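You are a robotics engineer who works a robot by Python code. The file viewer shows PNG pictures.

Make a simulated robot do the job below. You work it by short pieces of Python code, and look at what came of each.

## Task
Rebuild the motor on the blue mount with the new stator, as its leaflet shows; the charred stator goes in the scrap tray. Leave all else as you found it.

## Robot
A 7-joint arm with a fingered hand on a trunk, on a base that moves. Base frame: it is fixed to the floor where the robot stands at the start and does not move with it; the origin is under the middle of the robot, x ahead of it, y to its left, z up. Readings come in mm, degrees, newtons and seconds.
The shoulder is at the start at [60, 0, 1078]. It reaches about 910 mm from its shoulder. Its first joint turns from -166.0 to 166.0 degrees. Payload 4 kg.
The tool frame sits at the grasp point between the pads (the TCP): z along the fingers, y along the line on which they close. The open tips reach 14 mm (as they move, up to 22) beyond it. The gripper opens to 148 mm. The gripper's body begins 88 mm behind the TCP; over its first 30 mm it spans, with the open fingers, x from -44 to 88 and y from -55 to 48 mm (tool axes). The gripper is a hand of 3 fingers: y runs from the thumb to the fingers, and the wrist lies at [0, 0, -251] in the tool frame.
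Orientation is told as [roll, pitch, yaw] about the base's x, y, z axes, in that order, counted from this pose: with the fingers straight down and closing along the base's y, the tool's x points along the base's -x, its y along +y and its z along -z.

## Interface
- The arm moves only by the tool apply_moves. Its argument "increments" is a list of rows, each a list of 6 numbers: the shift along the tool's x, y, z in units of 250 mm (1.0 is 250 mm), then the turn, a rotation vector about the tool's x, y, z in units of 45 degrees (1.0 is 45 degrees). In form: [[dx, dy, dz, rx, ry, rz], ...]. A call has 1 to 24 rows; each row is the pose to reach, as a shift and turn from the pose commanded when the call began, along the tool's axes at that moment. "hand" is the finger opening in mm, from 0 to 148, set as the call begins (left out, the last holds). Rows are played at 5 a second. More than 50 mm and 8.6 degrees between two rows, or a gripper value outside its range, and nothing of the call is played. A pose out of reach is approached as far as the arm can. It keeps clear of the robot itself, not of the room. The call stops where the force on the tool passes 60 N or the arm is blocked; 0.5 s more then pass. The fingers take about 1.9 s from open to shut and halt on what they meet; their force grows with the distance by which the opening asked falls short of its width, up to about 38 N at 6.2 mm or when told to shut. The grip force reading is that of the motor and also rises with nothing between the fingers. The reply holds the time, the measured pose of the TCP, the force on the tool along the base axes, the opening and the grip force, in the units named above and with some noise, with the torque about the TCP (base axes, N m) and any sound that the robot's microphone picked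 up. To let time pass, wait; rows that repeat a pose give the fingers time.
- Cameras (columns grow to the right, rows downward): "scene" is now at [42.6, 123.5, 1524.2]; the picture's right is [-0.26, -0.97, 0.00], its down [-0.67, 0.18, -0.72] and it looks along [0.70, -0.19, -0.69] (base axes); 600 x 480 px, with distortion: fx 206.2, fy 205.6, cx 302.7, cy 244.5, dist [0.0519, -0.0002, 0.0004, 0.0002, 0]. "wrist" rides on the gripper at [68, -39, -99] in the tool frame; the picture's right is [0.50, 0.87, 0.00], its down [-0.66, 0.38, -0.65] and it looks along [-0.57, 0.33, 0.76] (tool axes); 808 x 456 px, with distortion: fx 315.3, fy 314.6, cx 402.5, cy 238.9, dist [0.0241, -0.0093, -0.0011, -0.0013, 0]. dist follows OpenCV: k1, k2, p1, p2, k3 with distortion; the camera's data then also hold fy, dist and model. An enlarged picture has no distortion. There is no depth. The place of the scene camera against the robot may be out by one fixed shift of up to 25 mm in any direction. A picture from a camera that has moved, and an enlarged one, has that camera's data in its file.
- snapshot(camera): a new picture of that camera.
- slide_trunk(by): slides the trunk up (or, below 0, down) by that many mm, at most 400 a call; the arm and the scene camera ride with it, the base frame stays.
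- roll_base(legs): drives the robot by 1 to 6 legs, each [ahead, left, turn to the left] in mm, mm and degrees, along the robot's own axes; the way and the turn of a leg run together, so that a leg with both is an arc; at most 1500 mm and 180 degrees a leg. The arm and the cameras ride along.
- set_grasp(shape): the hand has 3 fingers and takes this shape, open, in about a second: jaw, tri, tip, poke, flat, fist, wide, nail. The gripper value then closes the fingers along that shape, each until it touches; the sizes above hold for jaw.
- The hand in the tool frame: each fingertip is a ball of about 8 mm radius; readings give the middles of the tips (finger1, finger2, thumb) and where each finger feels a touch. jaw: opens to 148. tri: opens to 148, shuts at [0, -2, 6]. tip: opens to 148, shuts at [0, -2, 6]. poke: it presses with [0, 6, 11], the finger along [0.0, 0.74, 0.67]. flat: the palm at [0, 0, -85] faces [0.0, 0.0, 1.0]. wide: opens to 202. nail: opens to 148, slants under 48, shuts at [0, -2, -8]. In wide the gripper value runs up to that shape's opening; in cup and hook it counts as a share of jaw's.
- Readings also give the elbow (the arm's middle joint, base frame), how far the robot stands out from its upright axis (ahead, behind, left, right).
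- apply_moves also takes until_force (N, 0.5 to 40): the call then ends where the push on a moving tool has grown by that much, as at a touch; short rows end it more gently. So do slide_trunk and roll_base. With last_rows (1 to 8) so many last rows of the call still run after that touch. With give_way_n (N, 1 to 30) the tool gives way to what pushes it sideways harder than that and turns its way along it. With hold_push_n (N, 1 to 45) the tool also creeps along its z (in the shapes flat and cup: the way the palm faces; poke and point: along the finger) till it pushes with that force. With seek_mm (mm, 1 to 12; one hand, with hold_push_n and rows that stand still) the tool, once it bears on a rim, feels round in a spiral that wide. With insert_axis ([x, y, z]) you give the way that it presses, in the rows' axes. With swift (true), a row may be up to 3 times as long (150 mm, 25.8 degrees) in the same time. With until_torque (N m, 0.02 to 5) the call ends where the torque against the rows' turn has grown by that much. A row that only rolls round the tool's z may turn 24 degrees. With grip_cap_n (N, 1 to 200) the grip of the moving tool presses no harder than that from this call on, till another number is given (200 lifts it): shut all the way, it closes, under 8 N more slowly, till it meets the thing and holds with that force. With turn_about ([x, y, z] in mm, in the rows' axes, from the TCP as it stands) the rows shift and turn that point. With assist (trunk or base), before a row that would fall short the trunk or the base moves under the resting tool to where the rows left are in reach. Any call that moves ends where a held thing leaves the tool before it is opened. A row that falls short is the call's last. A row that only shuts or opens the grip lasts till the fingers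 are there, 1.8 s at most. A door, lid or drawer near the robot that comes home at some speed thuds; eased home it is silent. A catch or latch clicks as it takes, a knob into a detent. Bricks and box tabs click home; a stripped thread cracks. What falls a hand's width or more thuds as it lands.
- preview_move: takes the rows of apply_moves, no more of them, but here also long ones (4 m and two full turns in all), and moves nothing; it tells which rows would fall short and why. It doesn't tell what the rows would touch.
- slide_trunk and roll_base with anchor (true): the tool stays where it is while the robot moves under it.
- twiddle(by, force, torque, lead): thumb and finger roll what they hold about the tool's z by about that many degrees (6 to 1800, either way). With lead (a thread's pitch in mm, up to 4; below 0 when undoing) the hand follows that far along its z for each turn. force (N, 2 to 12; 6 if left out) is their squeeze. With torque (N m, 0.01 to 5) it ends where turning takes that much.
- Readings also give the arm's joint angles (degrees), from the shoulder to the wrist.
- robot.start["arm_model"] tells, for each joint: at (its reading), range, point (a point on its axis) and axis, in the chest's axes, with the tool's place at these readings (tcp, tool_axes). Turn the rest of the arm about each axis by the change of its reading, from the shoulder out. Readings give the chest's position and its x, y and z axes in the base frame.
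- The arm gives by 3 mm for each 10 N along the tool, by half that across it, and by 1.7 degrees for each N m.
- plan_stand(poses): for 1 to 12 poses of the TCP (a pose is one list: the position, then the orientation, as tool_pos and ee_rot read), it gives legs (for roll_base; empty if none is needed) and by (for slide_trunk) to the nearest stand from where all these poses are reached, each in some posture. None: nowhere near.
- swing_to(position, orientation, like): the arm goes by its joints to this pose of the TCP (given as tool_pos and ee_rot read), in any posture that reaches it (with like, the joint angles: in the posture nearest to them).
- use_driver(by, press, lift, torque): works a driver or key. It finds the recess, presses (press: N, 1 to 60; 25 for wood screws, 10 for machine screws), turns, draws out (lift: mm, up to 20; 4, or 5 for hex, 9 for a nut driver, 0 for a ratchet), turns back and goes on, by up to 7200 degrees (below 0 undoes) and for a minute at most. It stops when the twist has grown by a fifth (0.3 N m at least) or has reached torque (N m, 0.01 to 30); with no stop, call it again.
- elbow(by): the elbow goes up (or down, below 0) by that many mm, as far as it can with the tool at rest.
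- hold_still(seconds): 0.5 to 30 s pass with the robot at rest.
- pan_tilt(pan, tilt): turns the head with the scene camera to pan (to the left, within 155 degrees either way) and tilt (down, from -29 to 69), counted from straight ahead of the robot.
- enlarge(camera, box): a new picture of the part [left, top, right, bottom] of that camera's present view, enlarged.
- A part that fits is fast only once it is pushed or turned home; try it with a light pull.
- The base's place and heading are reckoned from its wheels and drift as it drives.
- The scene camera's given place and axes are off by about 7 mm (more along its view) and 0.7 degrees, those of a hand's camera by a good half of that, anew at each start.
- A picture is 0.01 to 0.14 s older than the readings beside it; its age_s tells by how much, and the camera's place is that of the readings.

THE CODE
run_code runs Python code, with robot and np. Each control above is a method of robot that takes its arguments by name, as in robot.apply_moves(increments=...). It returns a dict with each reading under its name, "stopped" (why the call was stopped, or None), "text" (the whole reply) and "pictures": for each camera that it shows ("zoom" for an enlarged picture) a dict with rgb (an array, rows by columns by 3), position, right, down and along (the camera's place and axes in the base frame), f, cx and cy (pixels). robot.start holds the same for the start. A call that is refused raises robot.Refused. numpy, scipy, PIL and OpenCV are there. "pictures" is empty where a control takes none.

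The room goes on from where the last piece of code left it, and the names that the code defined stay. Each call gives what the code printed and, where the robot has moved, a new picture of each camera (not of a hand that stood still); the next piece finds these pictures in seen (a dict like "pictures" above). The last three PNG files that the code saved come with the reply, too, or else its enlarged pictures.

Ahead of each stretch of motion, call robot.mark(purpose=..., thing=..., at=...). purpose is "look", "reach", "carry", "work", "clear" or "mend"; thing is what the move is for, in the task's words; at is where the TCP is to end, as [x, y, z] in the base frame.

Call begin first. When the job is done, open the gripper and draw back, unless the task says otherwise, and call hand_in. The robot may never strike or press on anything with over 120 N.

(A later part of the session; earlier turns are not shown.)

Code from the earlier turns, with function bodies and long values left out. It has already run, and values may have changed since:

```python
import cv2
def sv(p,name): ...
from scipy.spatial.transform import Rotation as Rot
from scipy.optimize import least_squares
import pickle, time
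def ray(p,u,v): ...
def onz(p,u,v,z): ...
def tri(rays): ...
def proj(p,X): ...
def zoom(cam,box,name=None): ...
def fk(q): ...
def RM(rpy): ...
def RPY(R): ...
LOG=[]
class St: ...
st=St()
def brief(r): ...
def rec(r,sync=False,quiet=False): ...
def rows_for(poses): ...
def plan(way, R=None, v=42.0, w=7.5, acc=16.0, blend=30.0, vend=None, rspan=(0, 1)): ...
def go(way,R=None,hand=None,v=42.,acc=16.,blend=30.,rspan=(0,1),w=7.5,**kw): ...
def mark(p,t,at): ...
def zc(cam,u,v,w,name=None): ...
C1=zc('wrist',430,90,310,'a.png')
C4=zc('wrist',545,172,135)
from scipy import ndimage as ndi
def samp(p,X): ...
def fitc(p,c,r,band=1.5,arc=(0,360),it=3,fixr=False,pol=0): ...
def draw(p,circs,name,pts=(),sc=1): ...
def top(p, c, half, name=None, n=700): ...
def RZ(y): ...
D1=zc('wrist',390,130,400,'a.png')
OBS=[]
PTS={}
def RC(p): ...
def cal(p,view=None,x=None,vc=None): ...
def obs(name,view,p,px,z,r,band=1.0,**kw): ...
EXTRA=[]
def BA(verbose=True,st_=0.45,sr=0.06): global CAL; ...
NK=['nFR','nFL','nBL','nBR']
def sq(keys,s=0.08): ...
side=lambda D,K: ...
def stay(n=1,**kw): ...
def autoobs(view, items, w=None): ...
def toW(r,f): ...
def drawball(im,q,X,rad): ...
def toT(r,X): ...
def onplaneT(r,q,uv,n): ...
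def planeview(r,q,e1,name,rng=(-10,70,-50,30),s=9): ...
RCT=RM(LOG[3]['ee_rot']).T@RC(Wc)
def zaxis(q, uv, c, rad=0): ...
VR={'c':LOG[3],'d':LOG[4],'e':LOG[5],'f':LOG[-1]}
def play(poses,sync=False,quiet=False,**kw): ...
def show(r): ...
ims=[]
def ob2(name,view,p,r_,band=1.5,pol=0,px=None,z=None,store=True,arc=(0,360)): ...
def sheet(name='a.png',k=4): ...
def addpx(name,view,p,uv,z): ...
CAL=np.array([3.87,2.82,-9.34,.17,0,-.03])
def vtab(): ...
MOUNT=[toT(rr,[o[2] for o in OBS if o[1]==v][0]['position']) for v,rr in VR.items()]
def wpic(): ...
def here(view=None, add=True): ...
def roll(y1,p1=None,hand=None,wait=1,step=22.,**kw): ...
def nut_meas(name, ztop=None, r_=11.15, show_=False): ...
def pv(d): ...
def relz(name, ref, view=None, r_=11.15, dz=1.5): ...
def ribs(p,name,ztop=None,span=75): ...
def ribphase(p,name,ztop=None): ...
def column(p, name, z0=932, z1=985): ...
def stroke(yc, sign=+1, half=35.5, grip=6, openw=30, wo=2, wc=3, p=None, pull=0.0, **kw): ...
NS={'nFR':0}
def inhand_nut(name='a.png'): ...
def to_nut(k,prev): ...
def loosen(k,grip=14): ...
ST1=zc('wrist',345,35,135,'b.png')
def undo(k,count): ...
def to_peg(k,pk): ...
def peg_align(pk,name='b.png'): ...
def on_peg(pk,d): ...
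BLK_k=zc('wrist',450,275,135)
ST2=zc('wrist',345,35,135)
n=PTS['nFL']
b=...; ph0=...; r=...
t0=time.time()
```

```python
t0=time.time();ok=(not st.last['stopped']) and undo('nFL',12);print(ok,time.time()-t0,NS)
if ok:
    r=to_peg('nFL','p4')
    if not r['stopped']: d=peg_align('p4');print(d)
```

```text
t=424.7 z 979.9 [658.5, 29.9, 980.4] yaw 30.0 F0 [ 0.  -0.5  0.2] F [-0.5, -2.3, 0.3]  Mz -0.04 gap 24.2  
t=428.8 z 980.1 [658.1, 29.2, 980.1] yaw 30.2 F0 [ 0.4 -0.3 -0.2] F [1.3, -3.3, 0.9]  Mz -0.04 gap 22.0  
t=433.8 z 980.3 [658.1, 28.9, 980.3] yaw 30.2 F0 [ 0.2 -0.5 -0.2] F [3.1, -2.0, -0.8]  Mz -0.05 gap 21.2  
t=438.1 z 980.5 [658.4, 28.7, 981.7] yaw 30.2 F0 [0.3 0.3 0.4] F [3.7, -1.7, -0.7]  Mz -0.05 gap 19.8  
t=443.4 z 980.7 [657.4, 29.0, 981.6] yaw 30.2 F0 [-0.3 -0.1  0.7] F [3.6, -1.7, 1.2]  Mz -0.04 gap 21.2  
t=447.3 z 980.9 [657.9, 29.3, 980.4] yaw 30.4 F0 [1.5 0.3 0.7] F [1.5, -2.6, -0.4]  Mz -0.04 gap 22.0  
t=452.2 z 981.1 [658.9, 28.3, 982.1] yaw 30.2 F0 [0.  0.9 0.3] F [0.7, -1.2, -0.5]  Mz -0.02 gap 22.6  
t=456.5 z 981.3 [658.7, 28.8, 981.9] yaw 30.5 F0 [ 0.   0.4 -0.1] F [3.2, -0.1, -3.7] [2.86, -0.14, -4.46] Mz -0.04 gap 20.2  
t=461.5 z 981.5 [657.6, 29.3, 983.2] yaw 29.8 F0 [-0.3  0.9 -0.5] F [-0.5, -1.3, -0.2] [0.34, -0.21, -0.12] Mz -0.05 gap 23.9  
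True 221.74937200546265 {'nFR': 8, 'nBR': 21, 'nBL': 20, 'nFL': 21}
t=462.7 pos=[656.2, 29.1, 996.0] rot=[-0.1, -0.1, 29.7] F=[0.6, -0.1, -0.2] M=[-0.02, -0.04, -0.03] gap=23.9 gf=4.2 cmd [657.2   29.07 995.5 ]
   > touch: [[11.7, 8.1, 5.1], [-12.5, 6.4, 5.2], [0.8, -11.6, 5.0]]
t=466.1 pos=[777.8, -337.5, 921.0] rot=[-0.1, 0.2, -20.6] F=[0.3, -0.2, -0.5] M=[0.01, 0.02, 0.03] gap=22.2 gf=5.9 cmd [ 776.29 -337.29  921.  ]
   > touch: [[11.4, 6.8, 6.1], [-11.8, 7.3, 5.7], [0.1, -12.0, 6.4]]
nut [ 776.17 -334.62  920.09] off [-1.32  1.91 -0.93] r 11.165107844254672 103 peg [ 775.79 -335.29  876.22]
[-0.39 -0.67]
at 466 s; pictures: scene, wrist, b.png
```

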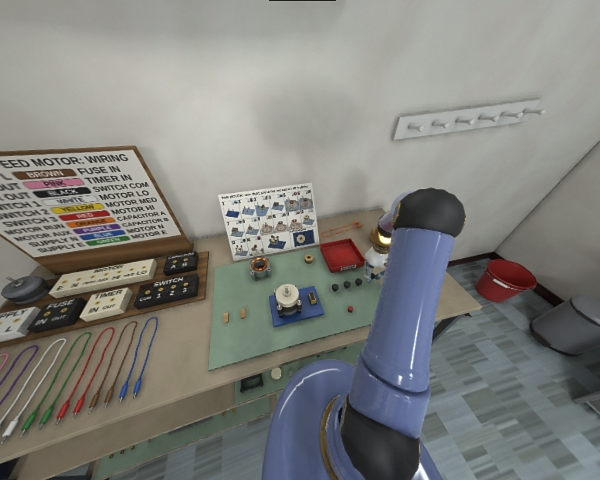

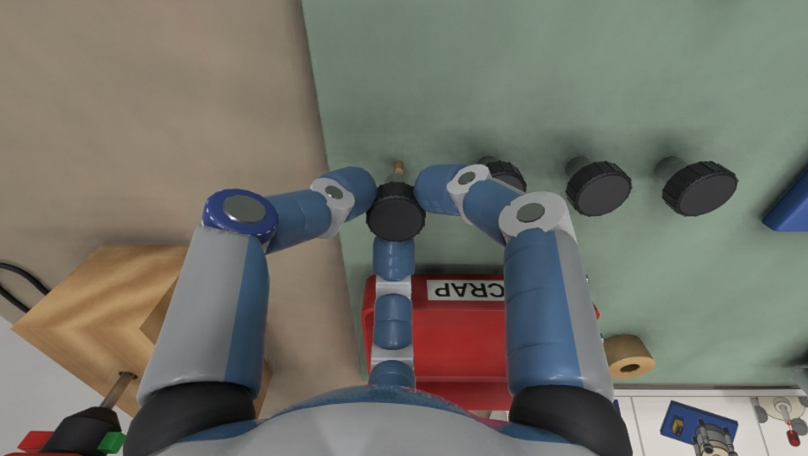

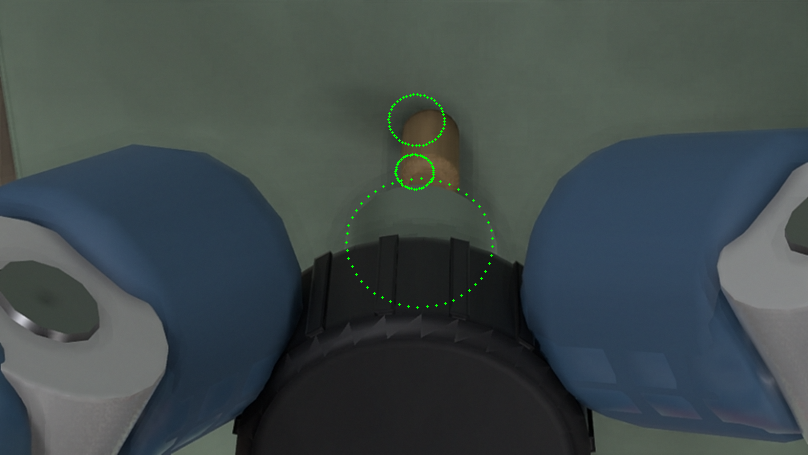

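```python
SM=zc('scene',290,298,60,'a.png')
ok=on_peg('p4',[0.5,0.7])
qc=cal(C4,'c');qk=cal(BLK_k)
B={'b1 near-R':((346,79),(497,70)),'b1 near-L':((402,116),(511,141)),'b1 far-L':((275,253),(290,180)),'b1 far-R':((219,219),(270,112)),'b2 near-R':((554,217),(542,320)),'b2 far-L':((475,375),(356,406)),'b2 far-R':((425,345),(339,352))}
for k,(a,b) in B.items(): print(k,tri([ray(qc,*a),ray(qk,*b)])[0],onz(qc,*a,872),onz(qk,*b,872))
print(onz(qc,337,67,866.2),onz(qc,212,204,866.2))
AXM=np.mean([PTS[k] for k in NK],0)[:2];print(AXM)
for p,v in ((C1,'c'),(D1,'d')):
    q=cal(p,v)
    for z in (960,962,964):
        f=fitc(q,[*AXM,z],40,band=2.5,arc=(-20,110));print(v,z,f['c'],f['r'],f['inl'])
for p,k,uv,uv2 in ((ST1,'nFR',(364,214),(398,173)),(ST2,'nBR',(355,175),(395,141))):
    q=cal(p);e=onz(q,*uv2,944);print(e,PTS[k],zaxis(q,uv,e[:2]))
```

```text
t=468.3 pos=[779.2, -336.2, 898.3] rot=[-0.1, 0.1, -20.6] F=[-0.3, 0.9, 0.9] M=[-0.01, -0.01, 0.02] gap=23.1 gf=6.1 cmd [ 776.79 -336.59  898.28]
   > touch: [[11.4, 6.4, 4.5], [-12.6, 6.6, 5.1], [-0.3, -11.6, 5.1]] | stopped in row 8: the force on the tool changed by as much as was asked; the commanded pose now lies on the row's line, as far along as the tool got
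seated True
b1 near-R [673.18 156.03 875.22] [673.17 157.79 872.  ] [672.82 159.31 872.  ]
b1 near-L [670.66 170.9  875.69] [670.68 173.14 872.  ] [670.17 174.86 872.  ]
b1 far-L [705.52 176.89 875.34] [706.04 179.17 872.  ] [705.48 180.34 872.  ]
b1 far-R [707.95 160.88 876.12] [708.61 163.5  872.  ] [707.96 164.86 872.  ]
b2 near-R [663.8  214.8  875.29] [663.63 217.09 872.  ] [663.35 219.15 872.  ]
b2 far-L [696.1  236.57 874.66] [696.41 238.81 872.  ] [695.98 240.1  872.  ]
b2 far-R [698.73 221.74 874.18] [698.98 223.46 872.  ] [698.67 224.49 872.  ]
[673.21 157.88 866.2 ] [708.32 163.22 866.2 ]
[695.98   1.02]
c 960 [696.21   1.47 960.  ] 40.12557194799211 93
c 962 [695.84   0.96 962.  ] 39.8395930918939 93
c 964 [695.48   0.47 964.  ] 39.537264373232134 94
d 960 [696.29   1.91 960.  ] 40.12350587838787 93
d 962 [695.99   1.06 962.  ] 39.673180944586285 93
d 964 [695.68   0.21 964.  ] 39.22283859651139 93
[668.63 -38.12 944.  ] [667.93 -37.77 976.  ] [668.78 -38.02 958.31]
[733.9 -26.  944. ] [734.76 -27.04 976.  ] [733.95 -26.09 959.01]
at 468 s; pictures: scene, wrist, a.png
```

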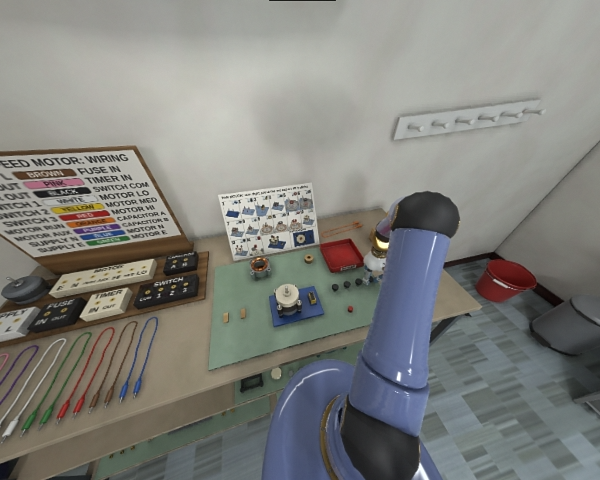

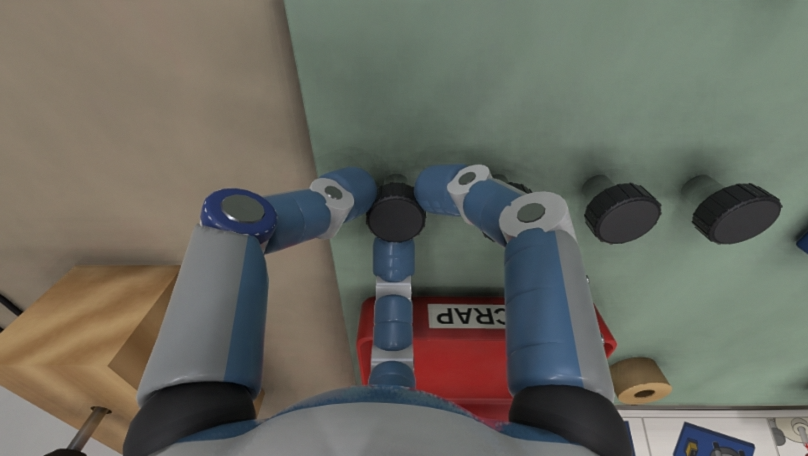

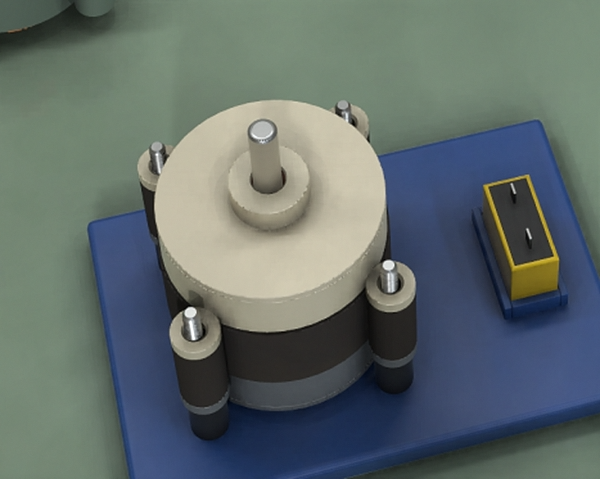

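```python
p=st.p.copy();mark('clear','front left nut',p+[0,0,40]);stay(2,hand=32,quiet=True)
YB=float(np.degrees(np.arctan2(*(PTS['nBR']-PTS['nFR']+PTS['nBL']-PTS['nFL'])[1::-1])));print(YB)
r=go(p+[0,0,35],v=30,quiet=True)
mark('reach','front cover',[*AXM,961.5])
r=go([[765,-290,1010],[705,-60,1040],[*AXM,1035],[*AXM,990]],RZ(YB),hand=102,blend=45,rspan=(0,.85));print(r['fingertips'],here())
```

```text
9.127407985650537
t=473.3 pos=[696.4, 3.7, 990.6] rot=[-0.1, 0.0, 9.1] F=[-0.3, 0.2, 1.1] M=[-0.01, 0.04, -0.02] gap=101.2 gf=0.1 cmd [695.98   1.02 990.  ]
[[50.6, 28.7, 5.6], [-51.3, 29.0, 5.1], [0.4, -59.6, 6.7]] [698.09   3.59 990.57]
at 473 s; pictures: scene, wrist
```

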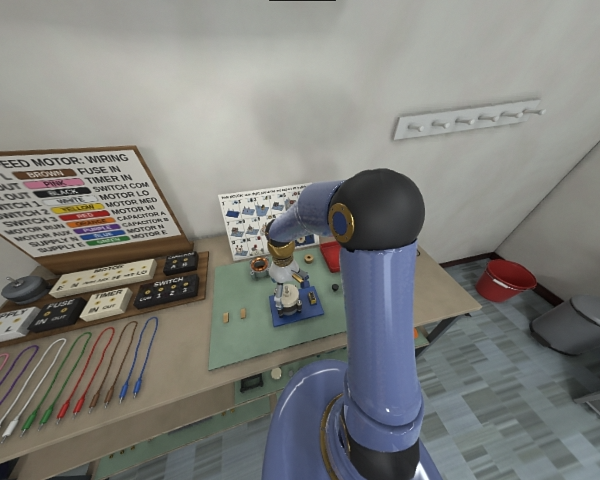

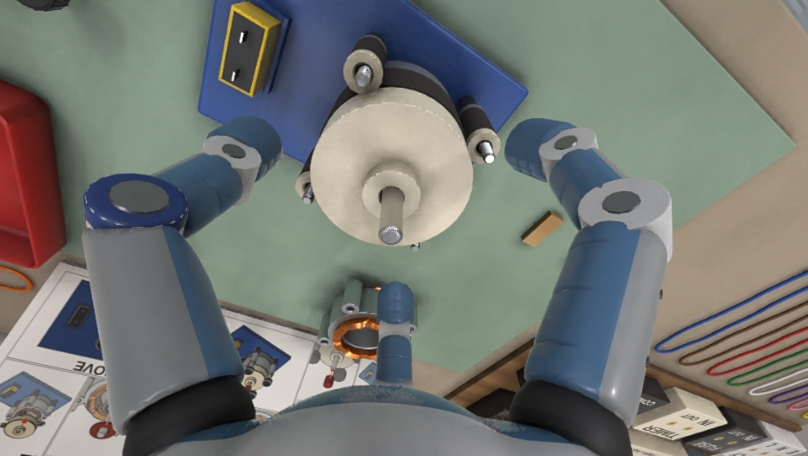

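```python
VR['l']=LOG[-1]
SK_=['sFR','sFL','sBL','sBR']
for s_,k in zip(SK_,NK): PTS[s_]=np.r_[PTS[k][:2],958.6]
U={}
for s_,uv in {'sFR':(363,76),'sFL':(489,158),'sBR':(306,200),'sBL':(415,247)}.items():
    U[s_]=p=zc('wrist',*uv,135);ob2(s_,'l',p,2.0,band=1.2,px=(403.5,227.5),store=False)
U['shaft']=p=zc('wrist',391,215,135);PTS['shaft']=np.r_[AXM,1000];ob2('shaft','l',p,3.8,band=1.2,px=(403,345),store=False)
sheet(k=5);sv(p,'b.png')
```

```text
sFR l [668.57 -35.95 958.6 ] r=2.64 79
sFL l [658.79  30.17 958.6 ] r=1.96 120
sBR l [735.7  -25.56 958.6 ] r=1.96 120
sBL l [723.5   39.91 958.6 ] r=2.50 49
shaft l [ 698.5     2.77 1000.  ] r=3.82 68
at 473 s; pictures: a.png, b.png
```

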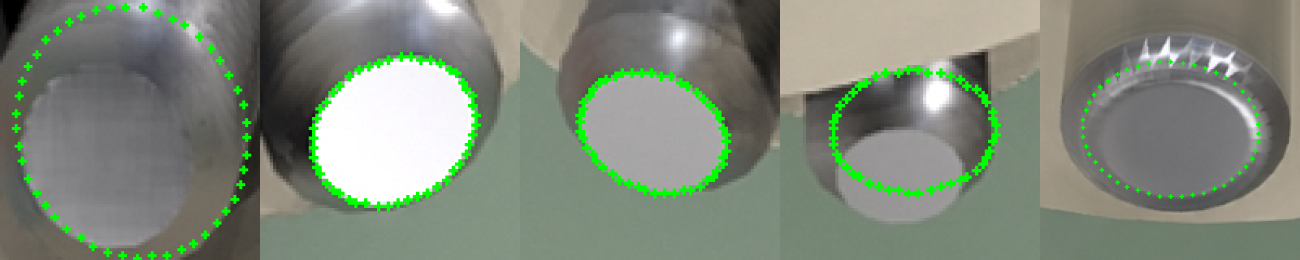

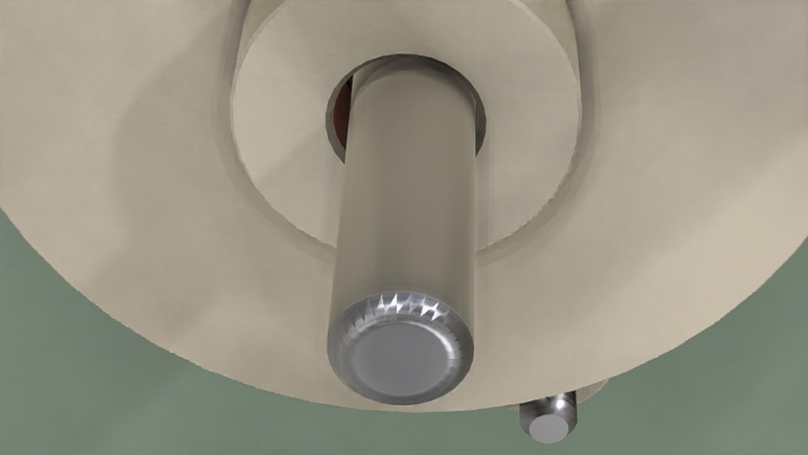

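```python
def hough(q,c,r_,rng=3.,res=None,arc=(0,360)):
    res=res or max(.05,r_/120);half=rng+r_+1;n=int(2*half/res)+1;a=np.linspace(-half,half,n)
    X=np.stack([c[0]+a[:,None]+0*a[None],c[1]+a[None]+0*a[:,None],np.full((n,n),c[2])],-1);I=np.nan_to_num(samp(q,X))
    sg=max(1,.08/res);gx=ndi.gaussian_filter(I,(sg,sg,0),order=(1,0,0));gy=ndi.gaussian_filter(I,(sg,sg,0),order=(0,1,0))
    m=int(rng/res);c0=n//2;acc=np.zeros((2*m+1,2*m+1))
    for t in np.radians(np.linspace(*arc,72,endpoint=False)):
        i=c0+int(round(r_*np.cos(t)/res));j=c0+int(round(r_*np.sin(t)/res));sl=np.s_[i-m:i+m+1,j-m:j+m+1]
        rad=np.linalg.norm(gx[sl]*np.cos(t)+gy[sl]*np.sin(t),axis=2);tan=np.linalg.norm(-gx[sl]*np.sin(t)+gy[sl]*np.cos(t),axis=2)
        acc+=np.sqrt(np.maximum(0,rad-tan))
    i,j=np.unravel_index(acc.argmax(),acc.shape);return np.array([c[0]+a[c0-m+i],c[1]+a[c0-m+j],c[2]])
def findc(q,c,r_,rng=3.,arc=(0,360),band=.35):
    c=hough(q,c,r_,rng,arc=arc);f=fitc(q,c,r_,band=band,it=1,arc=arc)
    im=draw(q,[(f['c'],f['r'])],None);u,v=f['uv'];s=int(min(390,max(30,1.7*r_*q['f']/((f['c']-q['position'])@q['along']))))
    im=cv2.copyMakeBorder(im,900,900,900,900,cv2.BORDER_CONSTANT);ims.append(cv2.resize(im[int(v)+900-s:int(v)+900+s,int(u)+900-s:int(u)+900+s],(260,260),interpolation=cv2.INTER_AREA))
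    return f
def look(c,r_,rng=3.,q0=None,w=None,**kw):
    q0=q0 or cal(wpic());uv=proj(q0,np.array(c,float))[0]
    if not(5<uv[0]<803 and 5<uv[1]<451): return None
    d=(np.array(c)-q0['position'])@q0['along'];p=zc('wrist',*uv,w or max(135,315*r_/d*4.6));f=findc(cal(p),np.array(c,float),r_,rng,**kw);f['raw']=p;return f
def mtrue(): return np.mean(MOUNT,0)+RCT@CAL[:3]
def locate(keys=SK_,rad=None,view=None,free_z=True):
    # where the camera really is, from known points; returns shift of the camera and the true TCP
    base=wpic();q0=cal(base);F={}
    for k in keys:
        r_=(rad or {}).get(k,1.96);f=look(PTS[k],r_,q0=q0)
        if f is None: continue
        ok=f['inl']>75 and abs(f['r']-r_)<.2;print(' ',k,(f['c']-PTS[k])[:2],'r %.2f'%f['r'],f['inl'],ok)
        if ok:
            F[k]=f
            if view: OBS.append((k,view,f['raw'],f['uv']))
    o=q0['position']
    def res(x):
        out=[x[:3]/1.0,x[3:]/.08];Rv=Rot.from_rotvec(np.radians(x[3:])).as_matrix()
        for k,f in F.items():
            d=Rv@(f['c']-o);P=o+x[:3];out.append(((P+d*(PTS[k][2]-P[2])/d[2])-PTS[k])[:2]/.12)
        return np.concatenate(out)
    s=least_squares(res,np.zeros(6));x=s.x;R=RC(base)@RCT.T
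    T=o+x[:3]-RM(st.last['ee_rot'])@mtrue();st.vc=x;st.T=T
    print(' shift',x,'cost %.1f'%(2*s.cost),'TCP',T,'cmd',st.p);return T
T=locate(view='l');sheet()
```

```text
sFR [1.43 1.66] r 1.94 114 True
  sFL [1.59 1.09] r 1.96 120 True
  sBL [1.12 0.98] r 1.96 120 True
  sBR [0.94 1.49] r 1.95 120 True
 shift [-1.69 -1.63  1.08 -0.02  0.02  0.03] cost 7.5 TCP [696.96   1.91 991.64] cmd [695.98   1.02 990.  ]
at 473 s; pictures: a.png
```

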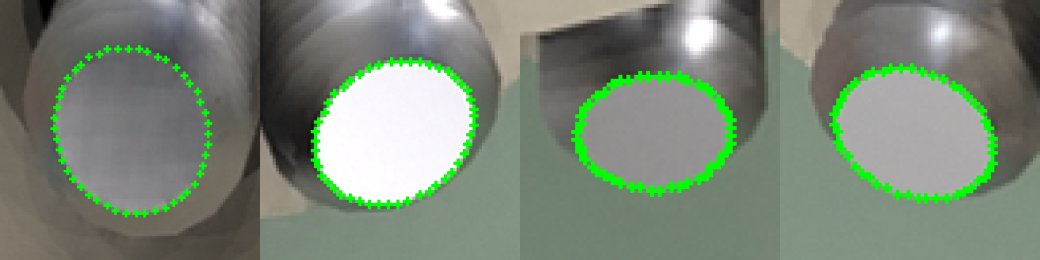

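```python
st.p=np.r_[T[:2],st.p[2]+0.5]
r=go([[*AXM,980],[*AXM,961.5]],v=5,acc=5,until_force=4,blend=3)
if not r['stopped']:
    r=stay(1,hand=0,grip_cap_n=9,quiet=True);r=stay(2);print(r['fingertips'],here())
zc('wrist',394,190,420,'a.png');zc('scene',288,298,70,'b.png');
```

```text
t=475.2 pos=[694.2, 0.5, 961.4] rot=[0.0, -0.1, 9.1] F=[0.0, -0.1, 0.0] M=[-0.02, -0.01, 0.01] gap=101.2 gf=0.1 cmd [695.98   1.02 961.5 ]
t=477.7 pos=[694.4, -1.1, 961.7] rot=[-0.1, -0.1, 9.1] F=[-0.2, -0.3, 2.4] M=[0.04, 0.01, 0.0] gap=77.1 gf=0.0 cmd [695.98   1.02 961.5 ]
   > mean force: [-0.58, -0.14, 2.24]
[[38.1, 22.4, 6.4], [-42.7, 25.0, 6.1], [0.5, -47.6, 5.1]] [694.42   0.11 961.98]
at 478 s; pictures: scene, wrist, a.png, b.png
```

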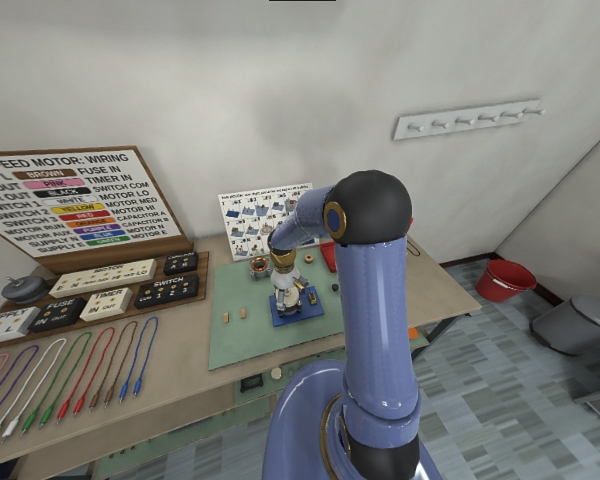

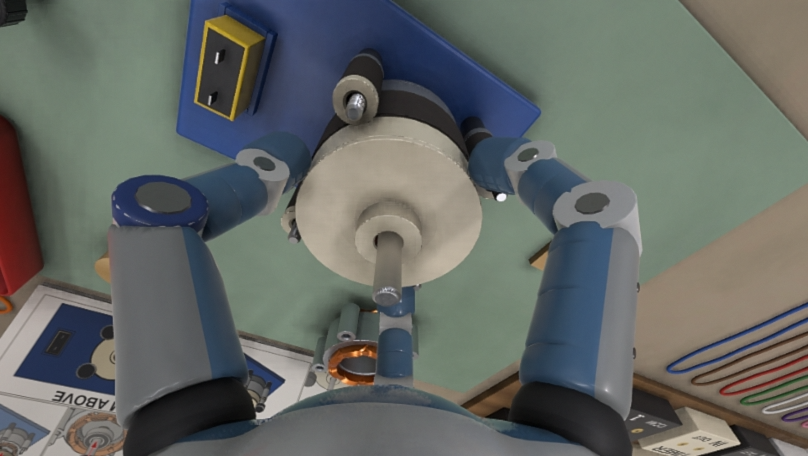

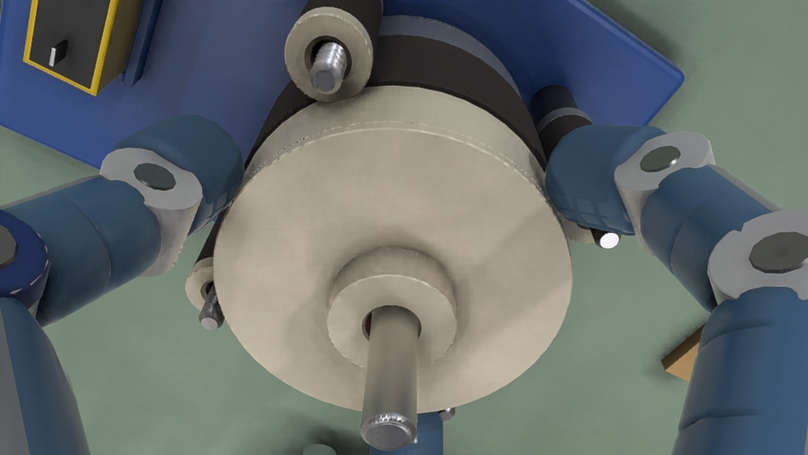

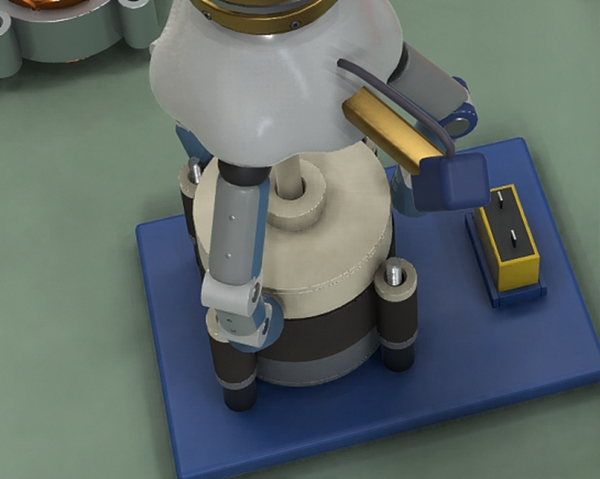

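```python
print(LOG[-2]['text']);print(LOG[-1]['text'])
T=locate(['sFR','sFL','sBR']);ims.clear()
zc('wrist',490,175,135,'a.png');zc('wrist',300,180,135,'b.png');zc('scene',280,305,30,'c.png');
```

```text
clock: 476.9
tool_pos: [694.5, -1.4, 961.9]
ee_rot: [-0.1, -0.1, 9.1]
contact_force: [-0.1, -1.0, 2.5]
mean force: [-0.12, -0.01, 1.05]
moment: [-0.02, -0.02, 0.01]
finger_gap: 77.2
gripper_force: 0.0
shape: tip
fingertips: [[38.1, 22.4, 6.4], [-42.7, 25.0, 6.1], [0.5, -47.6, 5.1]]
joint angles: [5.5, 22.7, 18.6, 118.6, -11.1, 40.2, -69.4]
elbow: [484.2, -111.2, 1437.6]
joints allow a turn about the tool's z of: [310.0, -150.0]
trunk travel left (down, up): [-575.0, 15.0]
robot x, y, heading: [264.5, -143.2, 9.1]
stands out: [519.0, 324.0, 320.0, 296.0]
chest position: [264.9, -143.2, 1139.3]
chest axes: [[0.9864, 0.1642, 0.0001], [-0.1642, 0.9864, 0.0], [-0.0001, 0.0, 1.0]]
head pan, tilt: [-15.0, 43.8]
clock: 477.7
tool_pos: [694.4, -1.1, 961.7]
ee_rot: [-0.1, -0.1, 9.1]
contact_force: [-0.2, -0.3, 2.4]
mean force: [-0.58, -0.14, 2.24]
moment: [0.04, 0.01, 0.0]
finger_gap: 77.1
gripper_force: 0.0
shape: tip
fingertips: [[38.1, 22.4, 6.4], [-42.7, 25.0, 6.1], [0.5, -47.6, 5.1]]
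joint angles: [5.5, 22.7, 18.6, 118.6, -11.1, 40.2, -69.4]
elbow: [484.2, -111.2, 1437.6]
joints allow a turn about the tool's z of: [310.0, -150.0]
trunk travel left (down, up): [-575.0, 15.0]
robot x, y, heading: [264.5, -143.2, 9.2]
stands out: [519.0, 324.0, 320.0, 296.0]
chest position: [264.9, -143.2, 1139.3]
chest axes: [[0.9864, 0.1643, 0.0001], [-0.1643, 0.9864, 0.0], [-0.0001, 0.0, 1.0]]
head pan, tilt: [-15.0, 43.8]
  sFR [-0.39  0.56] r 1.94 116 True
  sFL [-0.3 -0.1] r 1.96 120 True
  sBR [-1.15  0.46] r 1.95 120 True
 shift [-0.04 -0.65  1.12 -0.01 -0.02 -0.  ] cost 1.9 TCP [694.39  -0.16 963.19] cmd [695.98   1.02 961.5 ]
at 478 s; pictures: a.png, b.png, c.png
```

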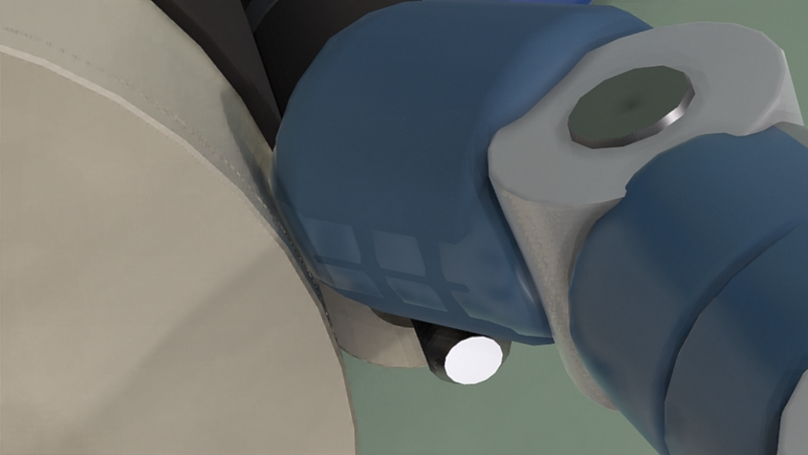

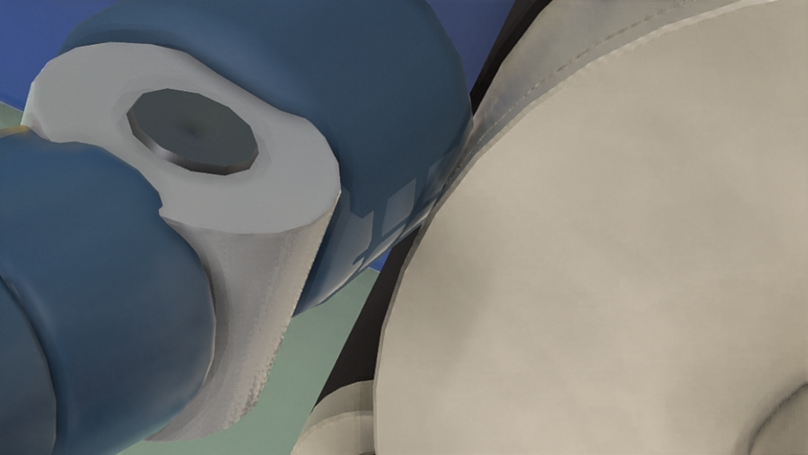

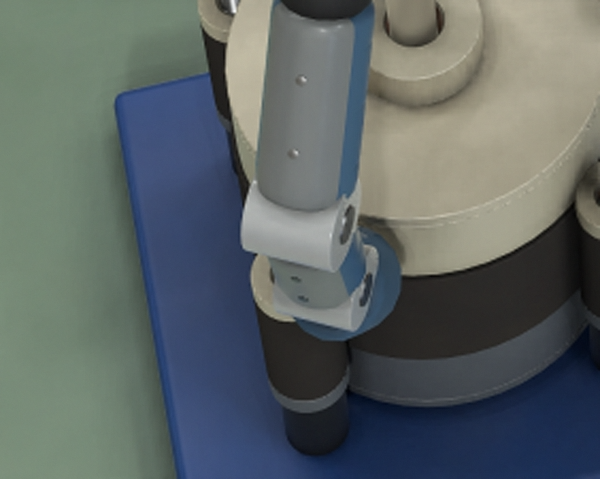

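```python
mark('mend','front cover',[*AXM,963])
r=play([(st.p,st.R),(st.p+[1.2,0.9,1.6],st.R),(st.p+[1.2,0.9,1.6],st.R)],hand=88);print(r['fingertips'])
r=stay(1,hand=0,grip_cap_n=9);print(r['fingertips'],here())
```

```text
t=478.7 pos=[696.8, 1.6, 962.9] rot=[0.0, -0.1, 9.1] F=[-0.5, -0.3, 0.5] M=[0.02, 0.04, 0.01] gap=88.3 gf=0.0 cmd [697.18   1.92 963.1 ]
[[44.5, 25.4, 6.0], [-44.3, 25.6, 5.6], [-0.1, -51.9, 6.3]]
t=479.8 pos=[696.3, 1.1, 963.0] rot=[0.0, 0.0, 9.0] F=[-2.4, -1.0, -0.1] M=[0.01, 0.06, -0.13] gap=77.6 gf=0.0 cmd [697.18   1.92 963.1 ]
   > mean force: [-1.25, -0.35, 0.51] | touch: [-, [-38.4, 31.6, 5.9], -]
[[38.7, 22.2, 6.3], [-42.2, 26.0, 6.3], [0.4, -46.8, 6.6]] [695.08   1.93 963.66]
at 480 s; pictures: scene, wrist
```

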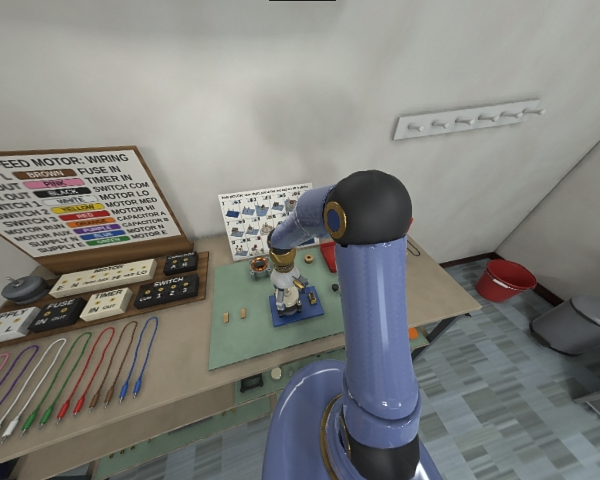

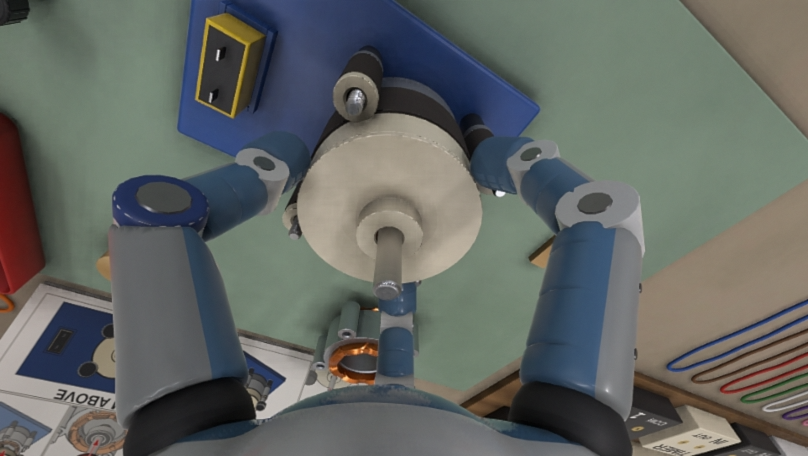

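```python
EXTRA.append(lambda D,c,V:((RCT@c[:3])[:2]-[3.67,1.9])/0.25)
EXTRA.append(lambda D,c,V:np.concatenate([np.r_[(D[s]-D[k])[:2],D[s][2]-D['sFR'][2]] for s,k in zip(SK_,NK)])/0.1)
VR['m']=LOG[-1];T=locate(['sFR','sFL','sBR'],view='m');ims.clear()
p3off=None
BA(st_=0.8,sr=0.08);print(RCT@CAL[:3],np.mean(MOUNT,0))
AXM=np.mean([PTS[k] for k in SK_],0)[:2];PTS['p3']=(PTS['p2']+PTS['p4'])/2
T=locate(['sFR','sFL','sBR']);ims.clear();print(AXM,AXM-T[:2])
```

```text
sFR [-0.55  1.48] r 1.93 116 True
  sFL [-0.33  0.76] r 1.93 81 True
  sBR [-1.24  1.31] r 1.95 120 True
 shift [ 0.07 -1.53  1.18 -0.02 -0.02  0.02] cost 4.2 TCP [694.73   0.68 965.06] cmd [697.18   1.92 963.1 ]
CAL [ 3.56  4.02 -8.3   0.25 -0.01 -0.26] sd [0.24 0.27 0.27 0.09 0.16 0.17] cost 38.07747735222641 100
 view c [-0.39  0.88 -0.34  0.05 -0.03  0.05]
 view d [-0.16  0.02 -0.36  0.    0.    0.07]
 view e [ 0.43 -0.49 -0.14 -0.02 -0.01 -0.03]
 view f [ 0.56  0.18  0.36  0.01 -0.01  0.02]
 view g [ 0.33  0.36 -0.09 -0.01 -0.01  0.03]
 view h [-0.28 -0.46  0.27  0.02  0.   -0.04]
 view i [ 0.92  1.54  0.3   0.01  0.03 -0.11]
 view l [-1.56 -1.07 -0.1  -0.02  0.04  0.01]
 view m [ 0.16 -0.97  0.1  -0.02 -0.01  0.  ]
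  eBL [912.85 151.1  910.71] [1.78 1.95 1.69]
  eBR [923.59  84.57 910.71] [1.83 1.67 1.69]
  eFL [846.35 140.37 910.72] [1.44 1.71 1.68]
  eFR [857.08  73.84 910.71] [1.46 1.41 1.69]
  nBL [724.99  40.19 976.75] [0.69 0.83 1.15]
  nBR [735.72 -26.32 976.73] [0.71 0.61 1.15]
  nFL [658.49  29.43 976.73] [0.52 0.64 1.15]
  nFR [669.24 -37.06 976.74] [0.45 0.45 1.15]
  p1 [ 754.38 -187.02  875.6 ] [0.78 0.89 0.86]
  p2 [ 762.33 -236.56  875.61] [0.88 0.9  0.86]
  p4 [ 778.25 -335.64  875.65] [1.26 1.08 0.88]
  ring [ 924.64 -101.95  890.35] [2.25 1.24 2.08]
  sBL [725.    40.18 958.03] [0.69 0.83 1.06]
  sBR [735.72 -26.31 958.03] [0.72 0.62 1.06]
  sFL [658.51  29.43 958.04] [0.53 0.64 1.06]
  sFR [669.24 -37.02 958.03] [0.45 0.45 1.06]
[ 3.85  1.89 -8.91] [ 68.88 -39.32 -98.32]
  sFR [-0.21  1.  ] r 1.95 113 True
  sFL [-0.16  0.96] r 1.94 80 True
  sBR [-0.26  0.99] r 1.96 120 True
 shift [ 0.15 -0.97  0.09 -0.02 -0.01  0.  ] cost 1.1 TCP [694.82   1.24 963.96] cmd [697.18   1.92 963.1 ]
[697.12   1.57] [2.3  0.33]
at 480 s; pictures: 485_zoom.png, 486_zoom.png, 487_zoom.png
```

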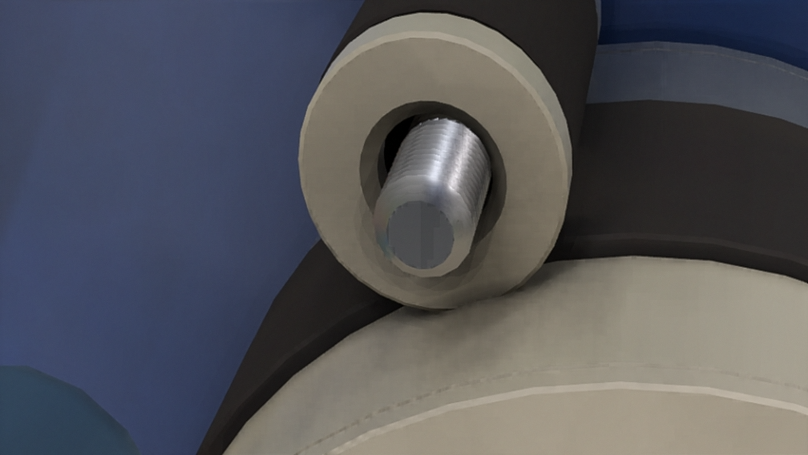

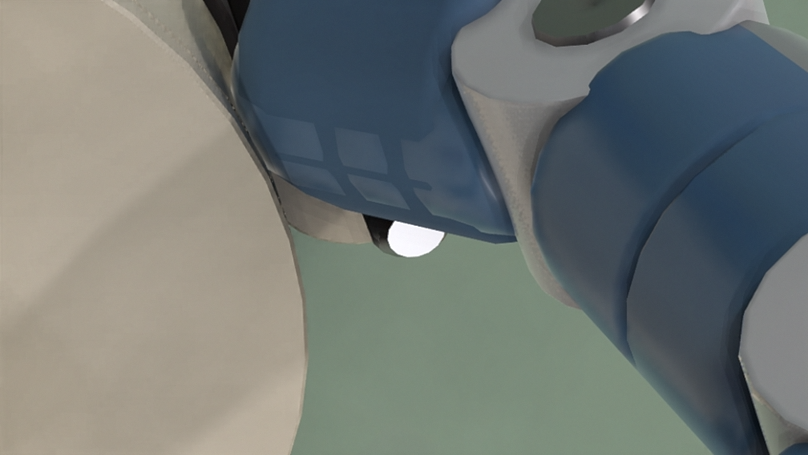

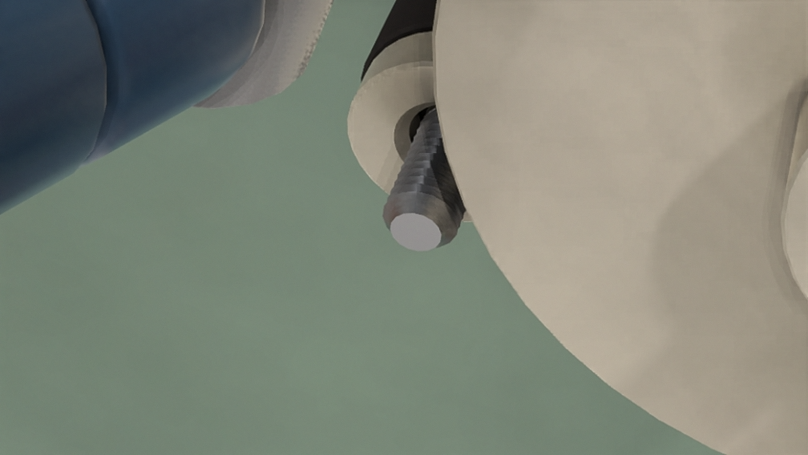

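```python
t=st.p+[2.1,0.3,-0.5]
r=play([(t,st.R)]*3,hand=0,grip_cap_n=7.5);st.p=np.r_[AXM,t[2]];print(r['fingertips'],here())
```

```text
t=480.6 pos=[696.5, 1.3, 963.0] rot=[-0.1, 0.0, 9.1] F=[-7.8, 0.2, 3.7] M=[-0.07, -0.01, -0.18] gap=77.2 gf=7.2 cmd [699.28   2.22 962.6 ]
   > mean force: [-5.84, -1.0, 1.88] | touch: [-, [-37.7, 32.6, 5.7], -]
[[38.7, 22.2, 6.3], [-42.2, 26.0, 6.3], [0.4, -46.8, 6.6]] [695.64   1.91 963.52]
at 481 s; pictures: scene, wrist
```

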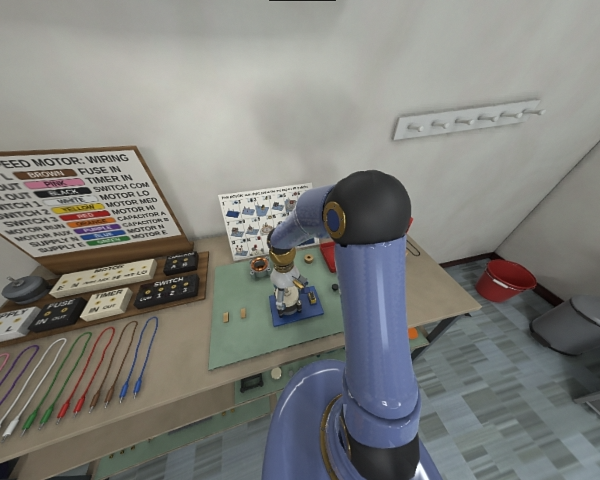

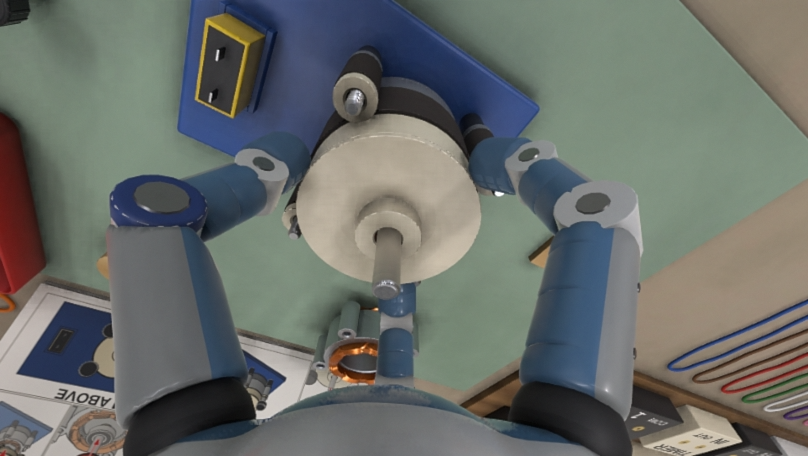

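```python
r=stay(3,hand=90);print(r['fingertips'])
T=locate(['sFR','sFL','sBR']);ims.clear();print(AXM-T[:2])
zc('wrist',490,175,135,'a.png');
```

```text
t=482.4 pos=[695.6, 1.4, 963.0] rot=[-0.1, 0.0, 9.0] F=[-1.1, -0.3, 0.4] M=[-0.01, 0.0, 0.02] gap=89.2 gf=0.0 cmd [697.12   1.57 962.6 ]
   > mean force: [-0.92, 0.15, 0.1]
[[44.5, 25.9, 5.9], [-45.6, 26.7, 5.6], [0.3, -52.5, 6.0]]
  sFR [ 0.81 -0.2 ] r 1.95 117 True
  sFL [0.77 0.04] r 1.98 120 True
  sBR [ 1.04 -0.15] r 1.97 120 True
 shift [-0.65  0.22 -0.38  0.    0.01  0.  ] cost 0.6 TCP [695.9    1.44 963.5 ] cmd [697.12   1.57 962.6 ]
[1.22 0.13]
at 482 s; pictures: scene, wrist, a.png
```

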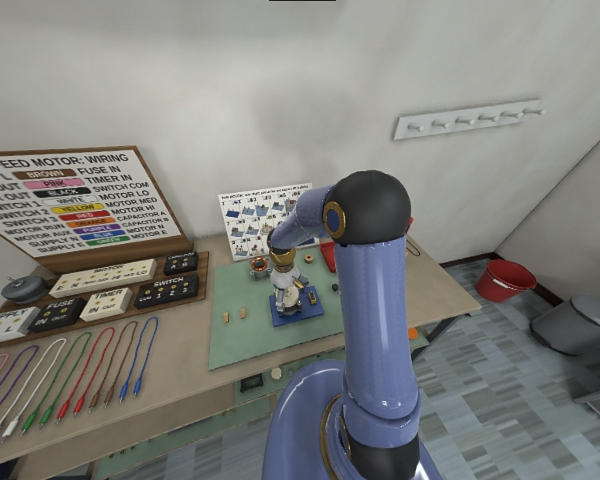

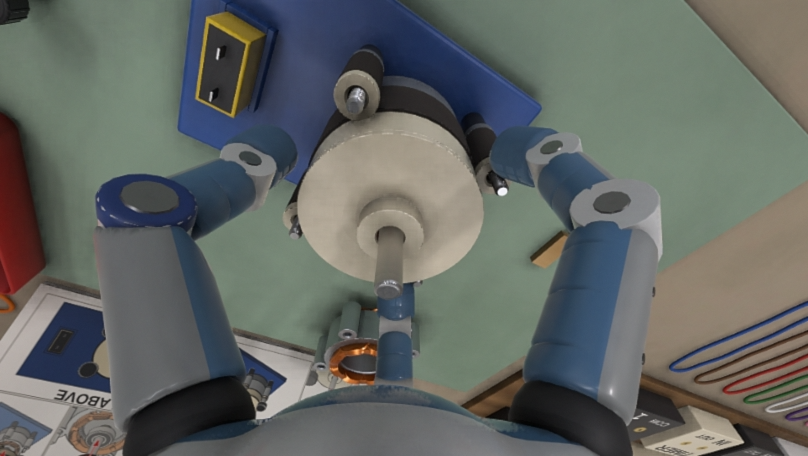

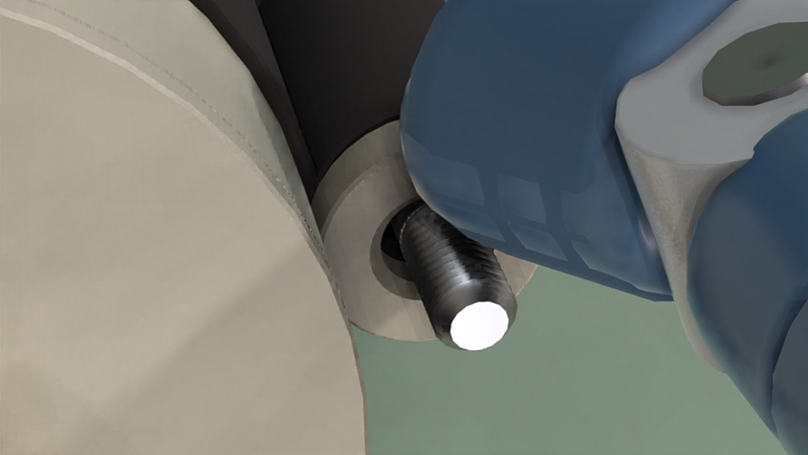

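```python
t=st.p+[1.4,0.1,-0.4]
r=play([(t,st.R)]*6,hand=0,grip_cap_n=7.5);print(r['fingertips'])
T=locate(['sFR','sFL','sBR']);ims.clear();print(AXM-T[:2])
zc('wrist',490,175,135,'a.png');
```

```text
t=483.7 pos=[700.5, 2.3, 963.0] rot=[-0.1, 0.0, 9.6] F=[1.9, -0.5, 3.2] M=[-0.03, -0.01, 0.01] gap=77.3 gf=0.1 cmd [698.52   1.67 962.2 ]
   > mean force: [1.37, 0.05, 2.21]
[[41.2, 26.1, 6.3], [-37.4, 22.1, 5.9], [0.0, -47.0, 5.4]]
  sFR [0.76 1.67] r 1.97 116 True
  sFL [0.75 2.22] r 1.97 72 False
  sBR [1.21 1.7 ] r 1.97 120 True
 shift [-0.53 -1.54 -0.69 -0.02  0.01  0.  ] cost 3.3 TCP [700.5    1.94 963.6 ] cmd [698.52   1.67 962.2 ]
[-3.38 -0.37]
at 484 s; pictures: scene, wrist, a.png
```

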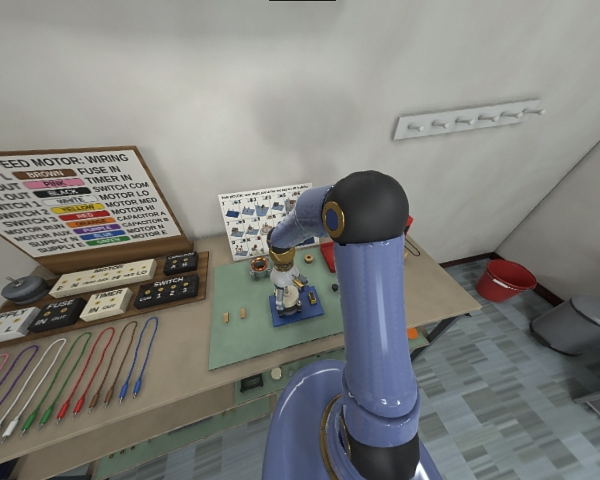

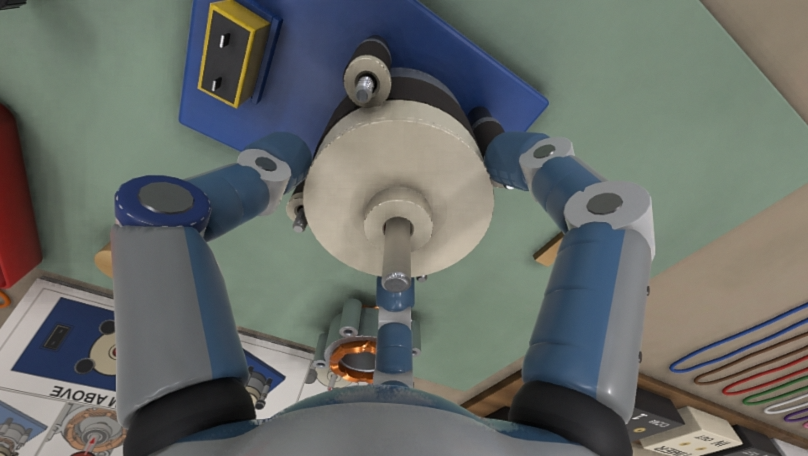

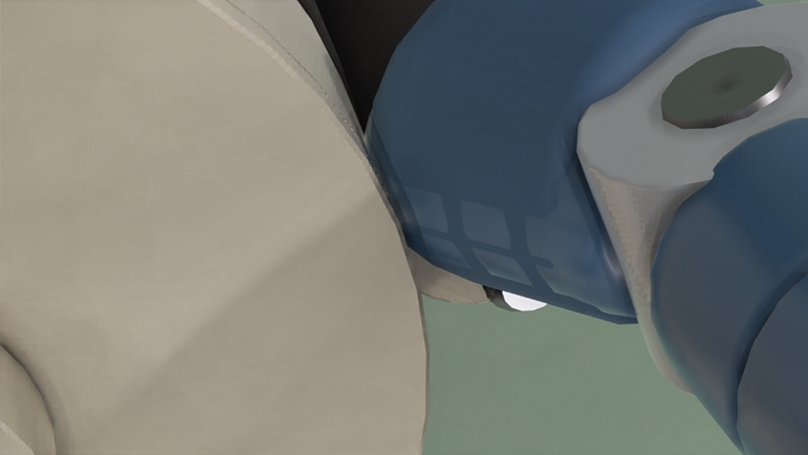

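```python
r=stay(4,hand=73,grip_cap_n=200);print(r['fingertips'])
```

```text
t=485.2 pos=[700.6, 1.9, 961.2] rot=[-0.2, 0.0, 9.7] F=[3.3, -0.4, 0.0] M=[0.06, -0.03, 0.15] gap=76.1 gf=21.4 cmd [698.52   1.67 962.2 ]
   > mean force: [2.11, -0.46, 1.38]
[[41.9, 24.5, 5.4], [-36.9, 22.2, 4.9], [-0.5, -45.0, 6.3]]
at 485 s; pictures: scene, wrist
```

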